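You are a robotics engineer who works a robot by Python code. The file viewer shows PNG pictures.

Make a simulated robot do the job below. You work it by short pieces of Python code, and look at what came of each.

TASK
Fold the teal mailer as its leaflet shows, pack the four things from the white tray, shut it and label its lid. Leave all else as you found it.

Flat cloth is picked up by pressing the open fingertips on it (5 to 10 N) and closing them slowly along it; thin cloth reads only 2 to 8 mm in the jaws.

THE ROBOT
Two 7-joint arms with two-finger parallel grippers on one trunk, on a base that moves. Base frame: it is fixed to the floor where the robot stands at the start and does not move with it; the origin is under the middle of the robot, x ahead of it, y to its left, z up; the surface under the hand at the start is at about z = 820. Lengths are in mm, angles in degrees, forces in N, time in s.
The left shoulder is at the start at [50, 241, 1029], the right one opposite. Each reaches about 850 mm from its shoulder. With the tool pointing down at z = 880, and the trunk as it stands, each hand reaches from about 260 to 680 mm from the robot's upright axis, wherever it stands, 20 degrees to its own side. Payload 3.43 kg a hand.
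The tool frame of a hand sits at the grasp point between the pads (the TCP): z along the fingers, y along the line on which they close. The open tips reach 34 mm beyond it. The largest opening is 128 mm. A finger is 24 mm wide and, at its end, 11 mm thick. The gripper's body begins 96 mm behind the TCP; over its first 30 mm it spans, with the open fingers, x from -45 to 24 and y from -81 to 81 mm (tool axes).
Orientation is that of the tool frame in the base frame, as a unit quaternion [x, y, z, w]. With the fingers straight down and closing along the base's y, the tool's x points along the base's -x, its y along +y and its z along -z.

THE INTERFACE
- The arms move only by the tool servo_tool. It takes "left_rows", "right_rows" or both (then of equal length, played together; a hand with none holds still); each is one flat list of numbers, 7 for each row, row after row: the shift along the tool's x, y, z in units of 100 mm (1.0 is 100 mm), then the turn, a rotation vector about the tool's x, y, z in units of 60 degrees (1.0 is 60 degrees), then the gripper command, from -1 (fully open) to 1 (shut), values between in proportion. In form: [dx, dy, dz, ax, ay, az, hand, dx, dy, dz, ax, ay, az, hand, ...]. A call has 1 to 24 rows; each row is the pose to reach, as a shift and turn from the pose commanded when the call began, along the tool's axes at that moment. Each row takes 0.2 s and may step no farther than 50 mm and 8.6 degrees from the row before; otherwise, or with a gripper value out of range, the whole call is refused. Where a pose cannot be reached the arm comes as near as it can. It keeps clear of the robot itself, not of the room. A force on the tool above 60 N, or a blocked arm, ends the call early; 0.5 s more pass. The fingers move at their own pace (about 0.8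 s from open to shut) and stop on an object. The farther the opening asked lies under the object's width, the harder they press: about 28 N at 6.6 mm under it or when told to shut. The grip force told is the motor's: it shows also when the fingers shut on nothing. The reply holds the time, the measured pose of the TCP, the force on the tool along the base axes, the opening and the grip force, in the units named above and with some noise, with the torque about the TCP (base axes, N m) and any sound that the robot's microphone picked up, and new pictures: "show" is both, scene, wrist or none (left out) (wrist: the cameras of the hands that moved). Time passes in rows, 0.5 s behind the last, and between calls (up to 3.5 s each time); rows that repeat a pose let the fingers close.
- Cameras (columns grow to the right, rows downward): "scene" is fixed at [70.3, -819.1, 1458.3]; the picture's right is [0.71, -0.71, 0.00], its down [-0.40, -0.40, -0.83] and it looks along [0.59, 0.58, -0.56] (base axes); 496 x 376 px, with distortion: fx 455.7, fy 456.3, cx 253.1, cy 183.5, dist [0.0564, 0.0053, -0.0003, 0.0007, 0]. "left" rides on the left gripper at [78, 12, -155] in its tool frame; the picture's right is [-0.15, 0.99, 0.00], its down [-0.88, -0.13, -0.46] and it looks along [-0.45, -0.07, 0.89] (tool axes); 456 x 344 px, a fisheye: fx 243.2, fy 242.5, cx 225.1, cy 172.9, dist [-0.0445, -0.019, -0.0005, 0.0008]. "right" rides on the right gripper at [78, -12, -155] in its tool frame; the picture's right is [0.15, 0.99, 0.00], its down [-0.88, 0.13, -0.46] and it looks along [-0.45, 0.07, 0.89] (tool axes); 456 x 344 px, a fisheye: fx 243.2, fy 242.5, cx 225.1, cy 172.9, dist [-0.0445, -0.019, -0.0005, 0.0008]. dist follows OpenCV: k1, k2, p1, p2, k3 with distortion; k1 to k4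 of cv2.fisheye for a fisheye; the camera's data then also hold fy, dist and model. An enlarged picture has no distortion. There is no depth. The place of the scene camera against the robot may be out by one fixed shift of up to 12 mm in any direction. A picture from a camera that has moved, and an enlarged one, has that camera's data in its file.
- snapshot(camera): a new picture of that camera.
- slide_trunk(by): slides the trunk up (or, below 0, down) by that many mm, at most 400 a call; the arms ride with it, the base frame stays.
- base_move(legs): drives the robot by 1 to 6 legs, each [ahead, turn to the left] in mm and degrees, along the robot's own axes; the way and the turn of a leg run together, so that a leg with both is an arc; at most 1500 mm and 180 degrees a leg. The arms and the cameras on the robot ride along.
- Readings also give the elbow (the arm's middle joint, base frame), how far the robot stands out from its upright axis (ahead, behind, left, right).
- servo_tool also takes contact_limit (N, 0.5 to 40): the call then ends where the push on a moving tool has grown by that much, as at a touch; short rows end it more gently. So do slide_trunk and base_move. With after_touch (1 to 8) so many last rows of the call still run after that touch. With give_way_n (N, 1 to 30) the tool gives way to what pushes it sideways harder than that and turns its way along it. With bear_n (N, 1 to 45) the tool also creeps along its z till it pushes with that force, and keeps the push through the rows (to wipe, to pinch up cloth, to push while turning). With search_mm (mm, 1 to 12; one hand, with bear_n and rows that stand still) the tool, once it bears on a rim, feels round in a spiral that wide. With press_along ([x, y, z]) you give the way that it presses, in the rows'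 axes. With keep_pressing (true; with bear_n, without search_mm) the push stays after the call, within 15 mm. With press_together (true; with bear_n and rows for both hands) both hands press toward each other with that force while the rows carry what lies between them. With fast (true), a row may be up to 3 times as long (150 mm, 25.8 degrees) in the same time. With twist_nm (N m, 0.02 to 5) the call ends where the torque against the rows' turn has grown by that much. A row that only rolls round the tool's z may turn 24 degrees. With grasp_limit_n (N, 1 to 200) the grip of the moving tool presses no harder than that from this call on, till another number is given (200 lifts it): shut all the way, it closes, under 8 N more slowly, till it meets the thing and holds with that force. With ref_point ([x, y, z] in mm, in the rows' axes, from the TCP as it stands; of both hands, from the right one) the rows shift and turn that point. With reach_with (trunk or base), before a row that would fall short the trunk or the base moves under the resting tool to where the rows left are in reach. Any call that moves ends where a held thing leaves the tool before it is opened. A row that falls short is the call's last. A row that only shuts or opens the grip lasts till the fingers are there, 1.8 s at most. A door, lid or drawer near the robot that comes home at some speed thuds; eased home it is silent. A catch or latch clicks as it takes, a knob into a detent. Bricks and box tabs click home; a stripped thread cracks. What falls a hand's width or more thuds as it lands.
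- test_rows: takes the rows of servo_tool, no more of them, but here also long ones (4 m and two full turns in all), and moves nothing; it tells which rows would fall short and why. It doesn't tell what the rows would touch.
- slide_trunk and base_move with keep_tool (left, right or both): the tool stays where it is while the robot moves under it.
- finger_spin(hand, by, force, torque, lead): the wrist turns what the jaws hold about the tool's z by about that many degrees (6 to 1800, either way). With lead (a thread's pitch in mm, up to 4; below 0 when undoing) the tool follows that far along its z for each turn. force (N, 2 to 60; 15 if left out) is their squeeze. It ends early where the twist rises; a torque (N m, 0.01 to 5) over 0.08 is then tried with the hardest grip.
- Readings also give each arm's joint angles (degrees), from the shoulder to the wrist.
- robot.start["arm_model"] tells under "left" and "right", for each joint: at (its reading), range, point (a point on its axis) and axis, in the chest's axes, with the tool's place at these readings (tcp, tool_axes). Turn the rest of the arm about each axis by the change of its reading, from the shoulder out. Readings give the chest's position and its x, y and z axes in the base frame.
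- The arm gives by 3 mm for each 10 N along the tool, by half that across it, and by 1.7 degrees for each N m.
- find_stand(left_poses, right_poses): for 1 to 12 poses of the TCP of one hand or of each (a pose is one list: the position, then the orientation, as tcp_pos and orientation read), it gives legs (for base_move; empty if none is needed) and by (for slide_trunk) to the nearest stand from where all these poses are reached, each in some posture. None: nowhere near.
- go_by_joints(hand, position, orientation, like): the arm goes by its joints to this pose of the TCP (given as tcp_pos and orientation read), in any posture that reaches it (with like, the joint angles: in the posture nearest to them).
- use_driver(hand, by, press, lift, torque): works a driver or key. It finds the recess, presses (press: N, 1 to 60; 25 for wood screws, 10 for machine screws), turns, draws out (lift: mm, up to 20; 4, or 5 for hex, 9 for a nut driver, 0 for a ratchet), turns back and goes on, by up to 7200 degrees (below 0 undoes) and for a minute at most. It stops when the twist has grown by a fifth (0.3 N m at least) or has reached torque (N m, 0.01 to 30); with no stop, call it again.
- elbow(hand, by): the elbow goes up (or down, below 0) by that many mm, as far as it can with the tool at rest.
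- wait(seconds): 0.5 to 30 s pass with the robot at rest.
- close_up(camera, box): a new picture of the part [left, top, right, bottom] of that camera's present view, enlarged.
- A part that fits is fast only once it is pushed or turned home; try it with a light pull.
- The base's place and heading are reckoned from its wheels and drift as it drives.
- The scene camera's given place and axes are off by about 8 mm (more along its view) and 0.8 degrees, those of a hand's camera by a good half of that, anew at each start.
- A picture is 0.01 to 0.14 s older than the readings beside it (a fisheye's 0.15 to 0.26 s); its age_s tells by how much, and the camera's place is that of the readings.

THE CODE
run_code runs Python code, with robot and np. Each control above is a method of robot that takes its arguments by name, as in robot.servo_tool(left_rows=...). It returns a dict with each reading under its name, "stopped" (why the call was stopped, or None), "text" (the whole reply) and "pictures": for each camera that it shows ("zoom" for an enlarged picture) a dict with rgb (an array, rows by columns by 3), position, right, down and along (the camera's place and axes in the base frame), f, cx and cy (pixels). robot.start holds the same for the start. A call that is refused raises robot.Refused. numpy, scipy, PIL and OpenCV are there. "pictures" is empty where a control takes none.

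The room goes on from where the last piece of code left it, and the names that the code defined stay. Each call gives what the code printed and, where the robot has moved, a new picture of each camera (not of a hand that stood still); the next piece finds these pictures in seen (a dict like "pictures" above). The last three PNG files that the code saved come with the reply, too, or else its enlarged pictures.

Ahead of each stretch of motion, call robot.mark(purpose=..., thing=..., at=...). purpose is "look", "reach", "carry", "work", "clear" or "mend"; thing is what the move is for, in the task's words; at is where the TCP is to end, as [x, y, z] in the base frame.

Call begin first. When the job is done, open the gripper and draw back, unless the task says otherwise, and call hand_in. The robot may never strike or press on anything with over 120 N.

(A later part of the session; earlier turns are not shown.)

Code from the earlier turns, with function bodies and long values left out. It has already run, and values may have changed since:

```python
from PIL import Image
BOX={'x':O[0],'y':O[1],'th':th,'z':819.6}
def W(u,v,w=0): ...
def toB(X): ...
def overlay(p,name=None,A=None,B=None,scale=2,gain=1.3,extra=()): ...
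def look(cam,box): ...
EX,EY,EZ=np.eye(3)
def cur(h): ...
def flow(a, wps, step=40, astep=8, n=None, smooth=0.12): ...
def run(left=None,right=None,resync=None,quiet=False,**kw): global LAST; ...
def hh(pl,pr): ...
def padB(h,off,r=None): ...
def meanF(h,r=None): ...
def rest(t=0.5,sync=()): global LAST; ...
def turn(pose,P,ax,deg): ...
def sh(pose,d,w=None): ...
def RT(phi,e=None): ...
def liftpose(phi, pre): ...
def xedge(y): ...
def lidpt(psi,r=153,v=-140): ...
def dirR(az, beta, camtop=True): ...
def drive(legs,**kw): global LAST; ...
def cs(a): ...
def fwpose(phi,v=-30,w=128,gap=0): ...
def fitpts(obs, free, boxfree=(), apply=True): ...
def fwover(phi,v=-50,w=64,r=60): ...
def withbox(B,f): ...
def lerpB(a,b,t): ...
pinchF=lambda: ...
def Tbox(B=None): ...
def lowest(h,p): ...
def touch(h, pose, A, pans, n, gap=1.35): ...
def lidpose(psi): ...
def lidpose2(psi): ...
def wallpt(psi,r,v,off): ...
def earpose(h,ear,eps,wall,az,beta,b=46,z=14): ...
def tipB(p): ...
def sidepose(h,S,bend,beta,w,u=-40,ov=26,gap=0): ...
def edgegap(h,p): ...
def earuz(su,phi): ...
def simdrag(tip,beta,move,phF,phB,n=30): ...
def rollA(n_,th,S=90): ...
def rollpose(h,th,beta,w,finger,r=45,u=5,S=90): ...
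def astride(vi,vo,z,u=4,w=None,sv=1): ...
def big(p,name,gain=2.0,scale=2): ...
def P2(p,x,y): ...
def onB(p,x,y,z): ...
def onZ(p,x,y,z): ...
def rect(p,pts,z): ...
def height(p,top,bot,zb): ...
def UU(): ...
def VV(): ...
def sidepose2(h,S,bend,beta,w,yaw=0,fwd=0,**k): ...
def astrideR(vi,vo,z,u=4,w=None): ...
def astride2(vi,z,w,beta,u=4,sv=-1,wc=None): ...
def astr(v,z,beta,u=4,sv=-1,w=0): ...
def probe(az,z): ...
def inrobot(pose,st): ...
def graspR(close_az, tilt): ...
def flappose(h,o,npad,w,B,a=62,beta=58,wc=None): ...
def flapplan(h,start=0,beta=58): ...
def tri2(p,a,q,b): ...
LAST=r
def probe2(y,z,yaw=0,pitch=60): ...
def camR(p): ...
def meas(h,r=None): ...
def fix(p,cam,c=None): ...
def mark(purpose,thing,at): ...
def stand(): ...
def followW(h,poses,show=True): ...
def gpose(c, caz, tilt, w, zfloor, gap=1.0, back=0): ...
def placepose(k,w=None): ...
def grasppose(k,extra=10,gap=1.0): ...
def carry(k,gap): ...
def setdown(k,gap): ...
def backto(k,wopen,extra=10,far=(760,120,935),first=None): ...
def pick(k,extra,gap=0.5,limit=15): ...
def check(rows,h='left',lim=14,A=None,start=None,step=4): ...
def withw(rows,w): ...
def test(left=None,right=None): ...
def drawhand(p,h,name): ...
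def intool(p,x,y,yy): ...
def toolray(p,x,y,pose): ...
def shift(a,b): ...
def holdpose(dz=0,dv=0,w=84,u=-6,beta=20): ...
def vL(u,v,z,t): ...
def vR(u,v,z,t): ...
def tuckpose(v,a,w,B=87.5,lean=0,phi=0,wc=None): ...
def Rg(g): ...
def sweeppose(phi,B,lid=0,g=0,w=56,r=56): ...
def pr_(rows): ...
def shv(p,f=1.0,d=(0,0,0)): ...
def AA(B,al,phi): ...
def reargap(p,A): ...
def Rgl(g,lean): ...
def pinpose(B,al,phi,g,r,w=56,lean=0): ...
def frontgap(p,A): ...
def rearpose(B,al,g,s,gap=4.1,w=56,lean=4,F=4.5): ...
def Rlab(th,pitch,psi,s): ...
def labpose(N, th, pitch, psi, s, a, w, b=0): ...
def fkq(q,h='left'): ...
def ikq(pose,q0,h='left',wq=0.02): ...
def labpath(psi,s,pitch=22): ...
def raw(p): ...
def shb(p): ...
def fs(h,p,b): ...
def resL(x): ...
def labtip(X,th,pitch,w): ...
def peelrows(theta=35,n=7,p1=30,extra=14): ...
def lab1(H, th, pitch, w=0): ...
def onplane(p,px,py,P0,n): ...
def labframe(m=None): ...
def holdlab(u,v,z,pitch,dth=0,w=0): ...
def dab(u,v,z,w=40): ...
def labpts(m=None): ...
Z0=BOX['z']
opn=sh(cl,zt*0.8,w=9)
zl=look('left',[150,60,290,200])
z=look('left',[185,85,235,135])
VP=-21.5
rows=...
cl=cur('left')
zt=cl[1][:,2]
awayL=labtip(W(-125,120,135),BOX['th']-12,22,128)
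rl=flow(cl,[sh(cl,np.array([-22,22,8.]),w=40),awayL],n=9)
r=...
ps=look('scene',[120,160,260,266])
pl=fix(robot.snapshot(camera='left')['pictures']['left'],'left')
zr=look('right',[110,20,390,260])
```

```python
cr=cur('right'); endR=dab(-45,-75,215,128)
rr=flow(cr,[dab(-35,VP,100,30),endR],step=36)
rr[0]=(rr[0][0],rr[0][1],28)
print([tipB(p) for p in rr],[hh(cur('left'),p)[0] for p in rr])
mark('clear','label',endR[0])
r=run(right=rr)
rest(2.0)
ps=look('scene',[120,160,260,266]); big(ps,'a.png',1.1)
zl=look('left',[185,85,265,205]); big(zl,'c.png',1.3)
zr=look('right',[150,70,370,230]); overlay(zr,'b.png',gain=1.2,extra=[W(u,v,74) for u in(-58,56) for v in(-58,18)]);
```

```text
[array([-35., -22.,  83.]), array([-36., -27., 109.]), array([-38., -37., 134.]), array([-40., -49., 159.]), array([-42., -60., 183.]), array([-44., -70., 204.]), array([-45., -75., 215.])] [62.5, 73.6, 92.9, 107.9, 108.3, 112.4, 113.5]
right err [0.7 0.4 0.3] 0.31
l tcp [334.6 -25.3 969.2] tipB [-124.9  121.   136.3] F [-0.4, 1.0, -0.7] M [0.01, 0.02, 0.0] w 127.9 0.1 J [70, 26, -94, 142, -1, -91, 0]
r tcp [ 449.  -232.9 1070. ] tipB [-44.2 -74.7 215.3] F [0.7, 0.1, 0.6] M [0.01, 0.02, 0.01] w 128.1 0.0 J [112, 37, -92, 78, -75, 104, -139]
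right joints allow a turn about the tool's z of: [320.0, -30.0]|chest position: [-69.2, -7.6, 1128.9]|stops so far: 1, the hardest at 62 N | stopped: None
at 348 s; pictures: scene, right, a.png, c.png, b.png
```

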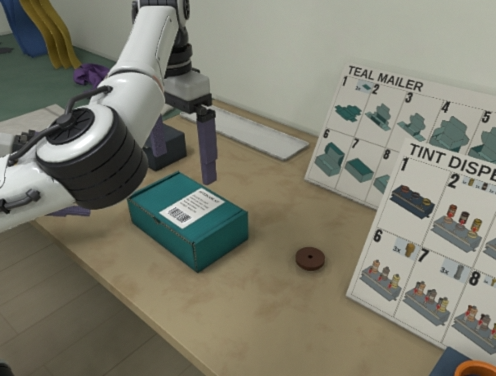

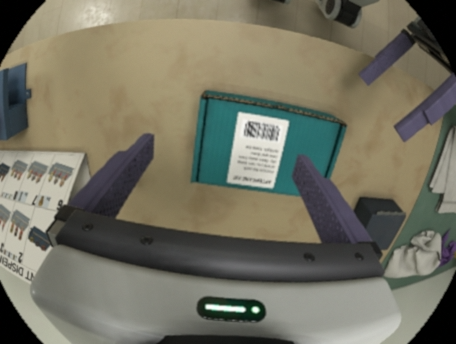

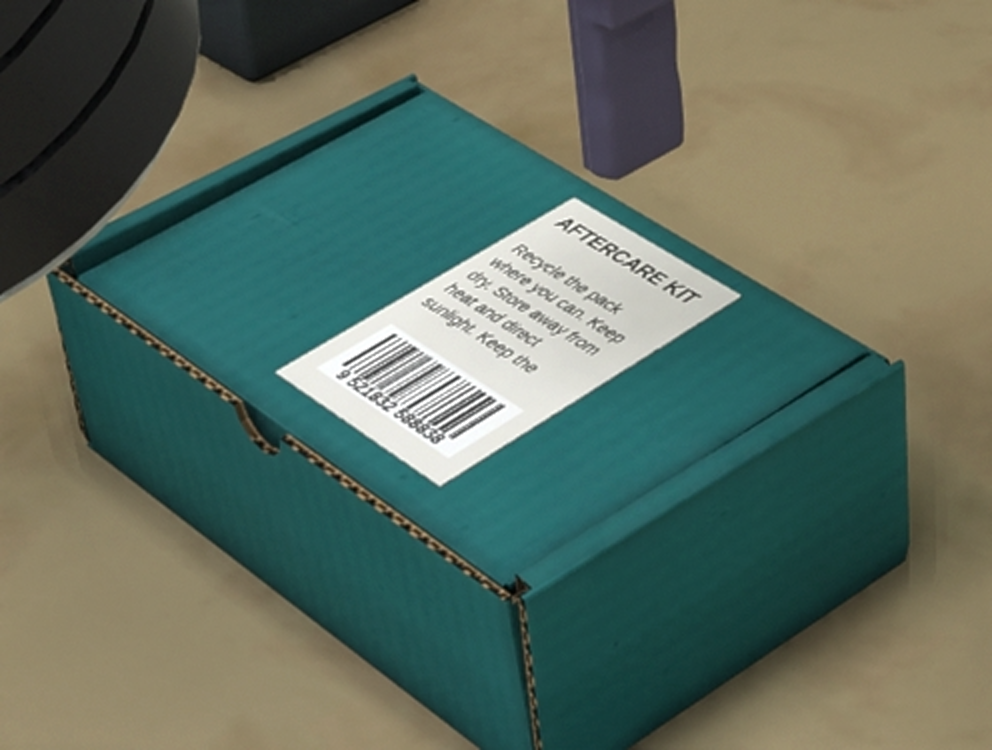

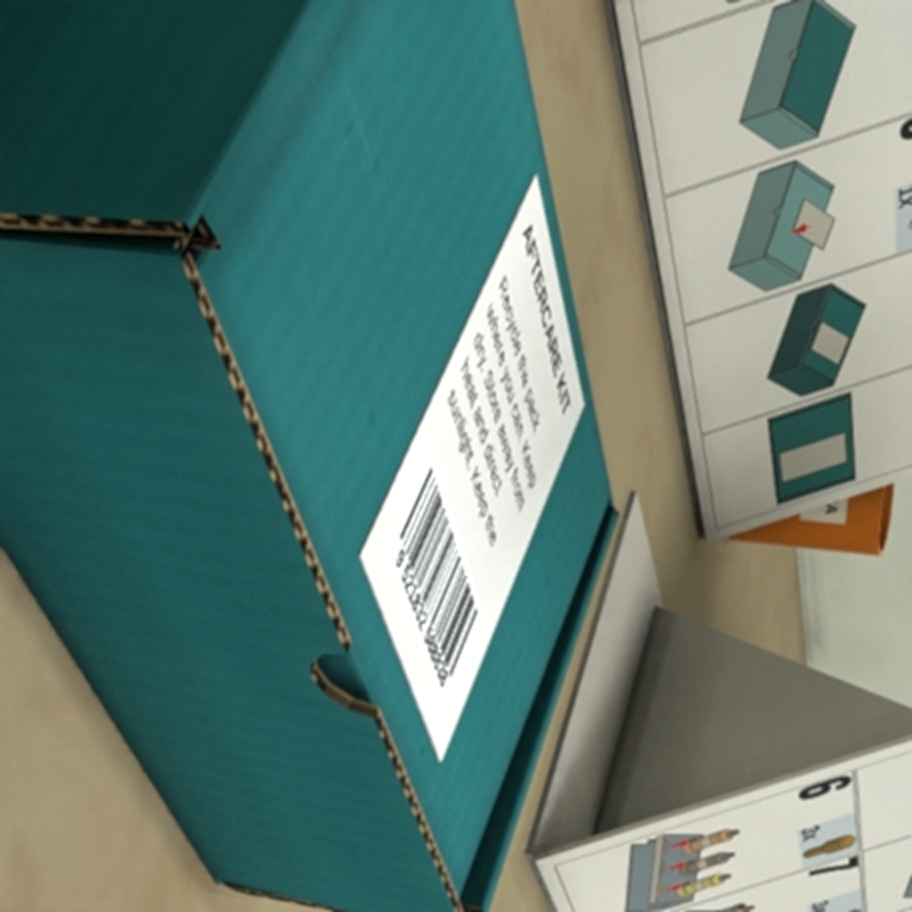

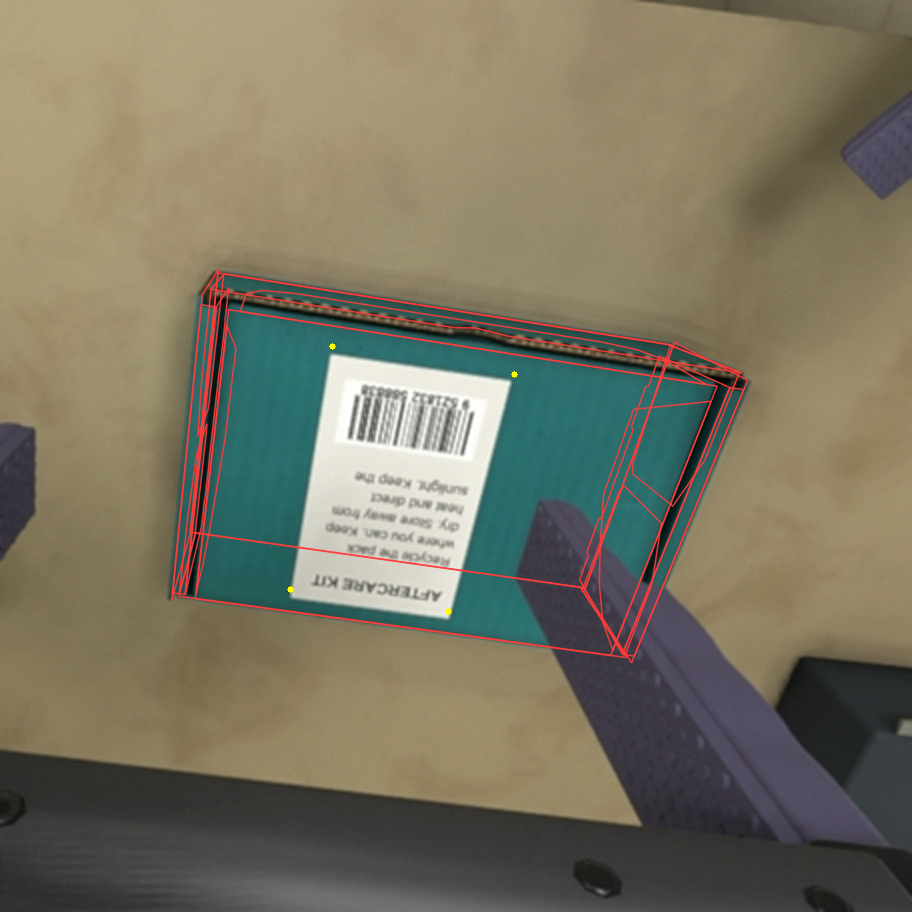

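```python
s0=robot.start['pictures']['scene']['rgb']; s1=robot.snapshot(camera='scene')['pictures']['scene']['rgb']
d=np.clip(np.abs(s0.astype(int)-s1.astype(int))*4,0,255).astype(np.uint8)
Image.fromarray(np.vstack([np.hstack([s0,s1]),np.hstack([d,np.zeros_like(d)])])).save('a.png')
z=look('left',[205,100,250,190]); big(z,'b.png',1.1)
for nm,q,zz in (('lab nr',(331,354),71.8),('lab nl',(511,381),71.8),('lab fr',(290,597),75.3),('lab fl',(448,619),75.3)):
    print(nm,toB(onZ(zr,*q,Z0+zz)).round(1))
print(LAST['left_gripper_width'],LAST['right_gripper_width'],LAST['stops so far'] if 'stops so far' in LAST else '')
```

```text
lab nr [-54.5 -58.1  71.8]
lab nl [-54.9  17.9  71.8]
lab fr [ 59.5 -57.7  75.3]
lab fl [59.6 18.4 75.3]
127.9 128.1 1, the hardest at 62 N
at 348 s; pictures: a.png, b.png
```

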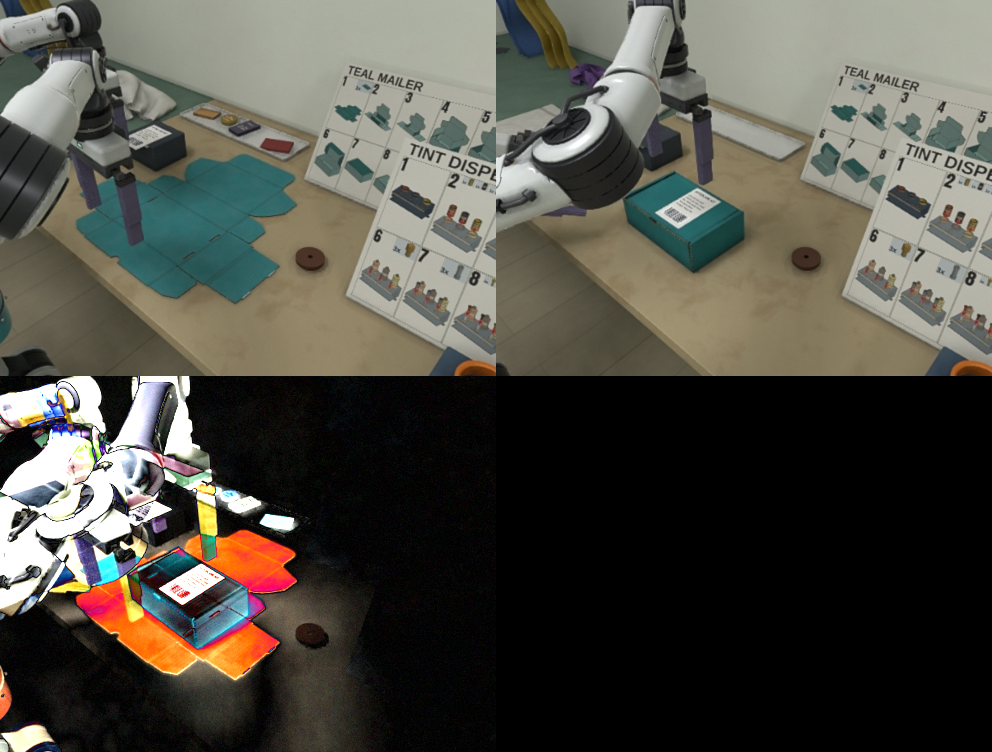

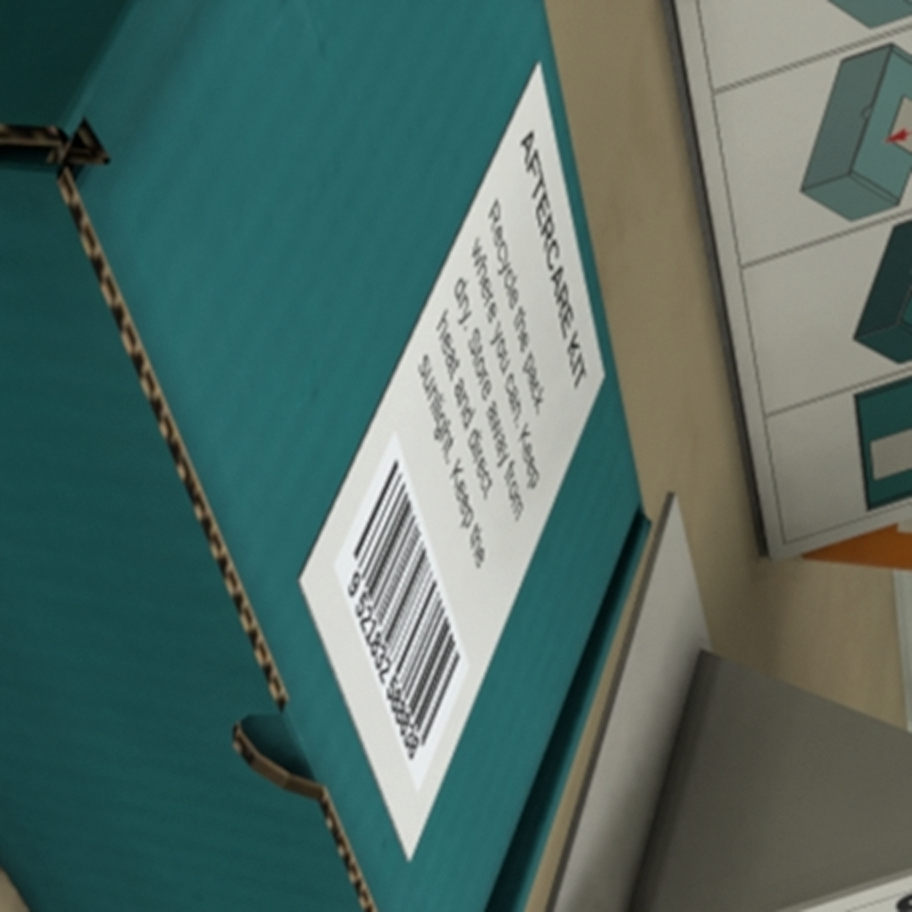

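Request:
hand_in()

```text
Handed in.
```

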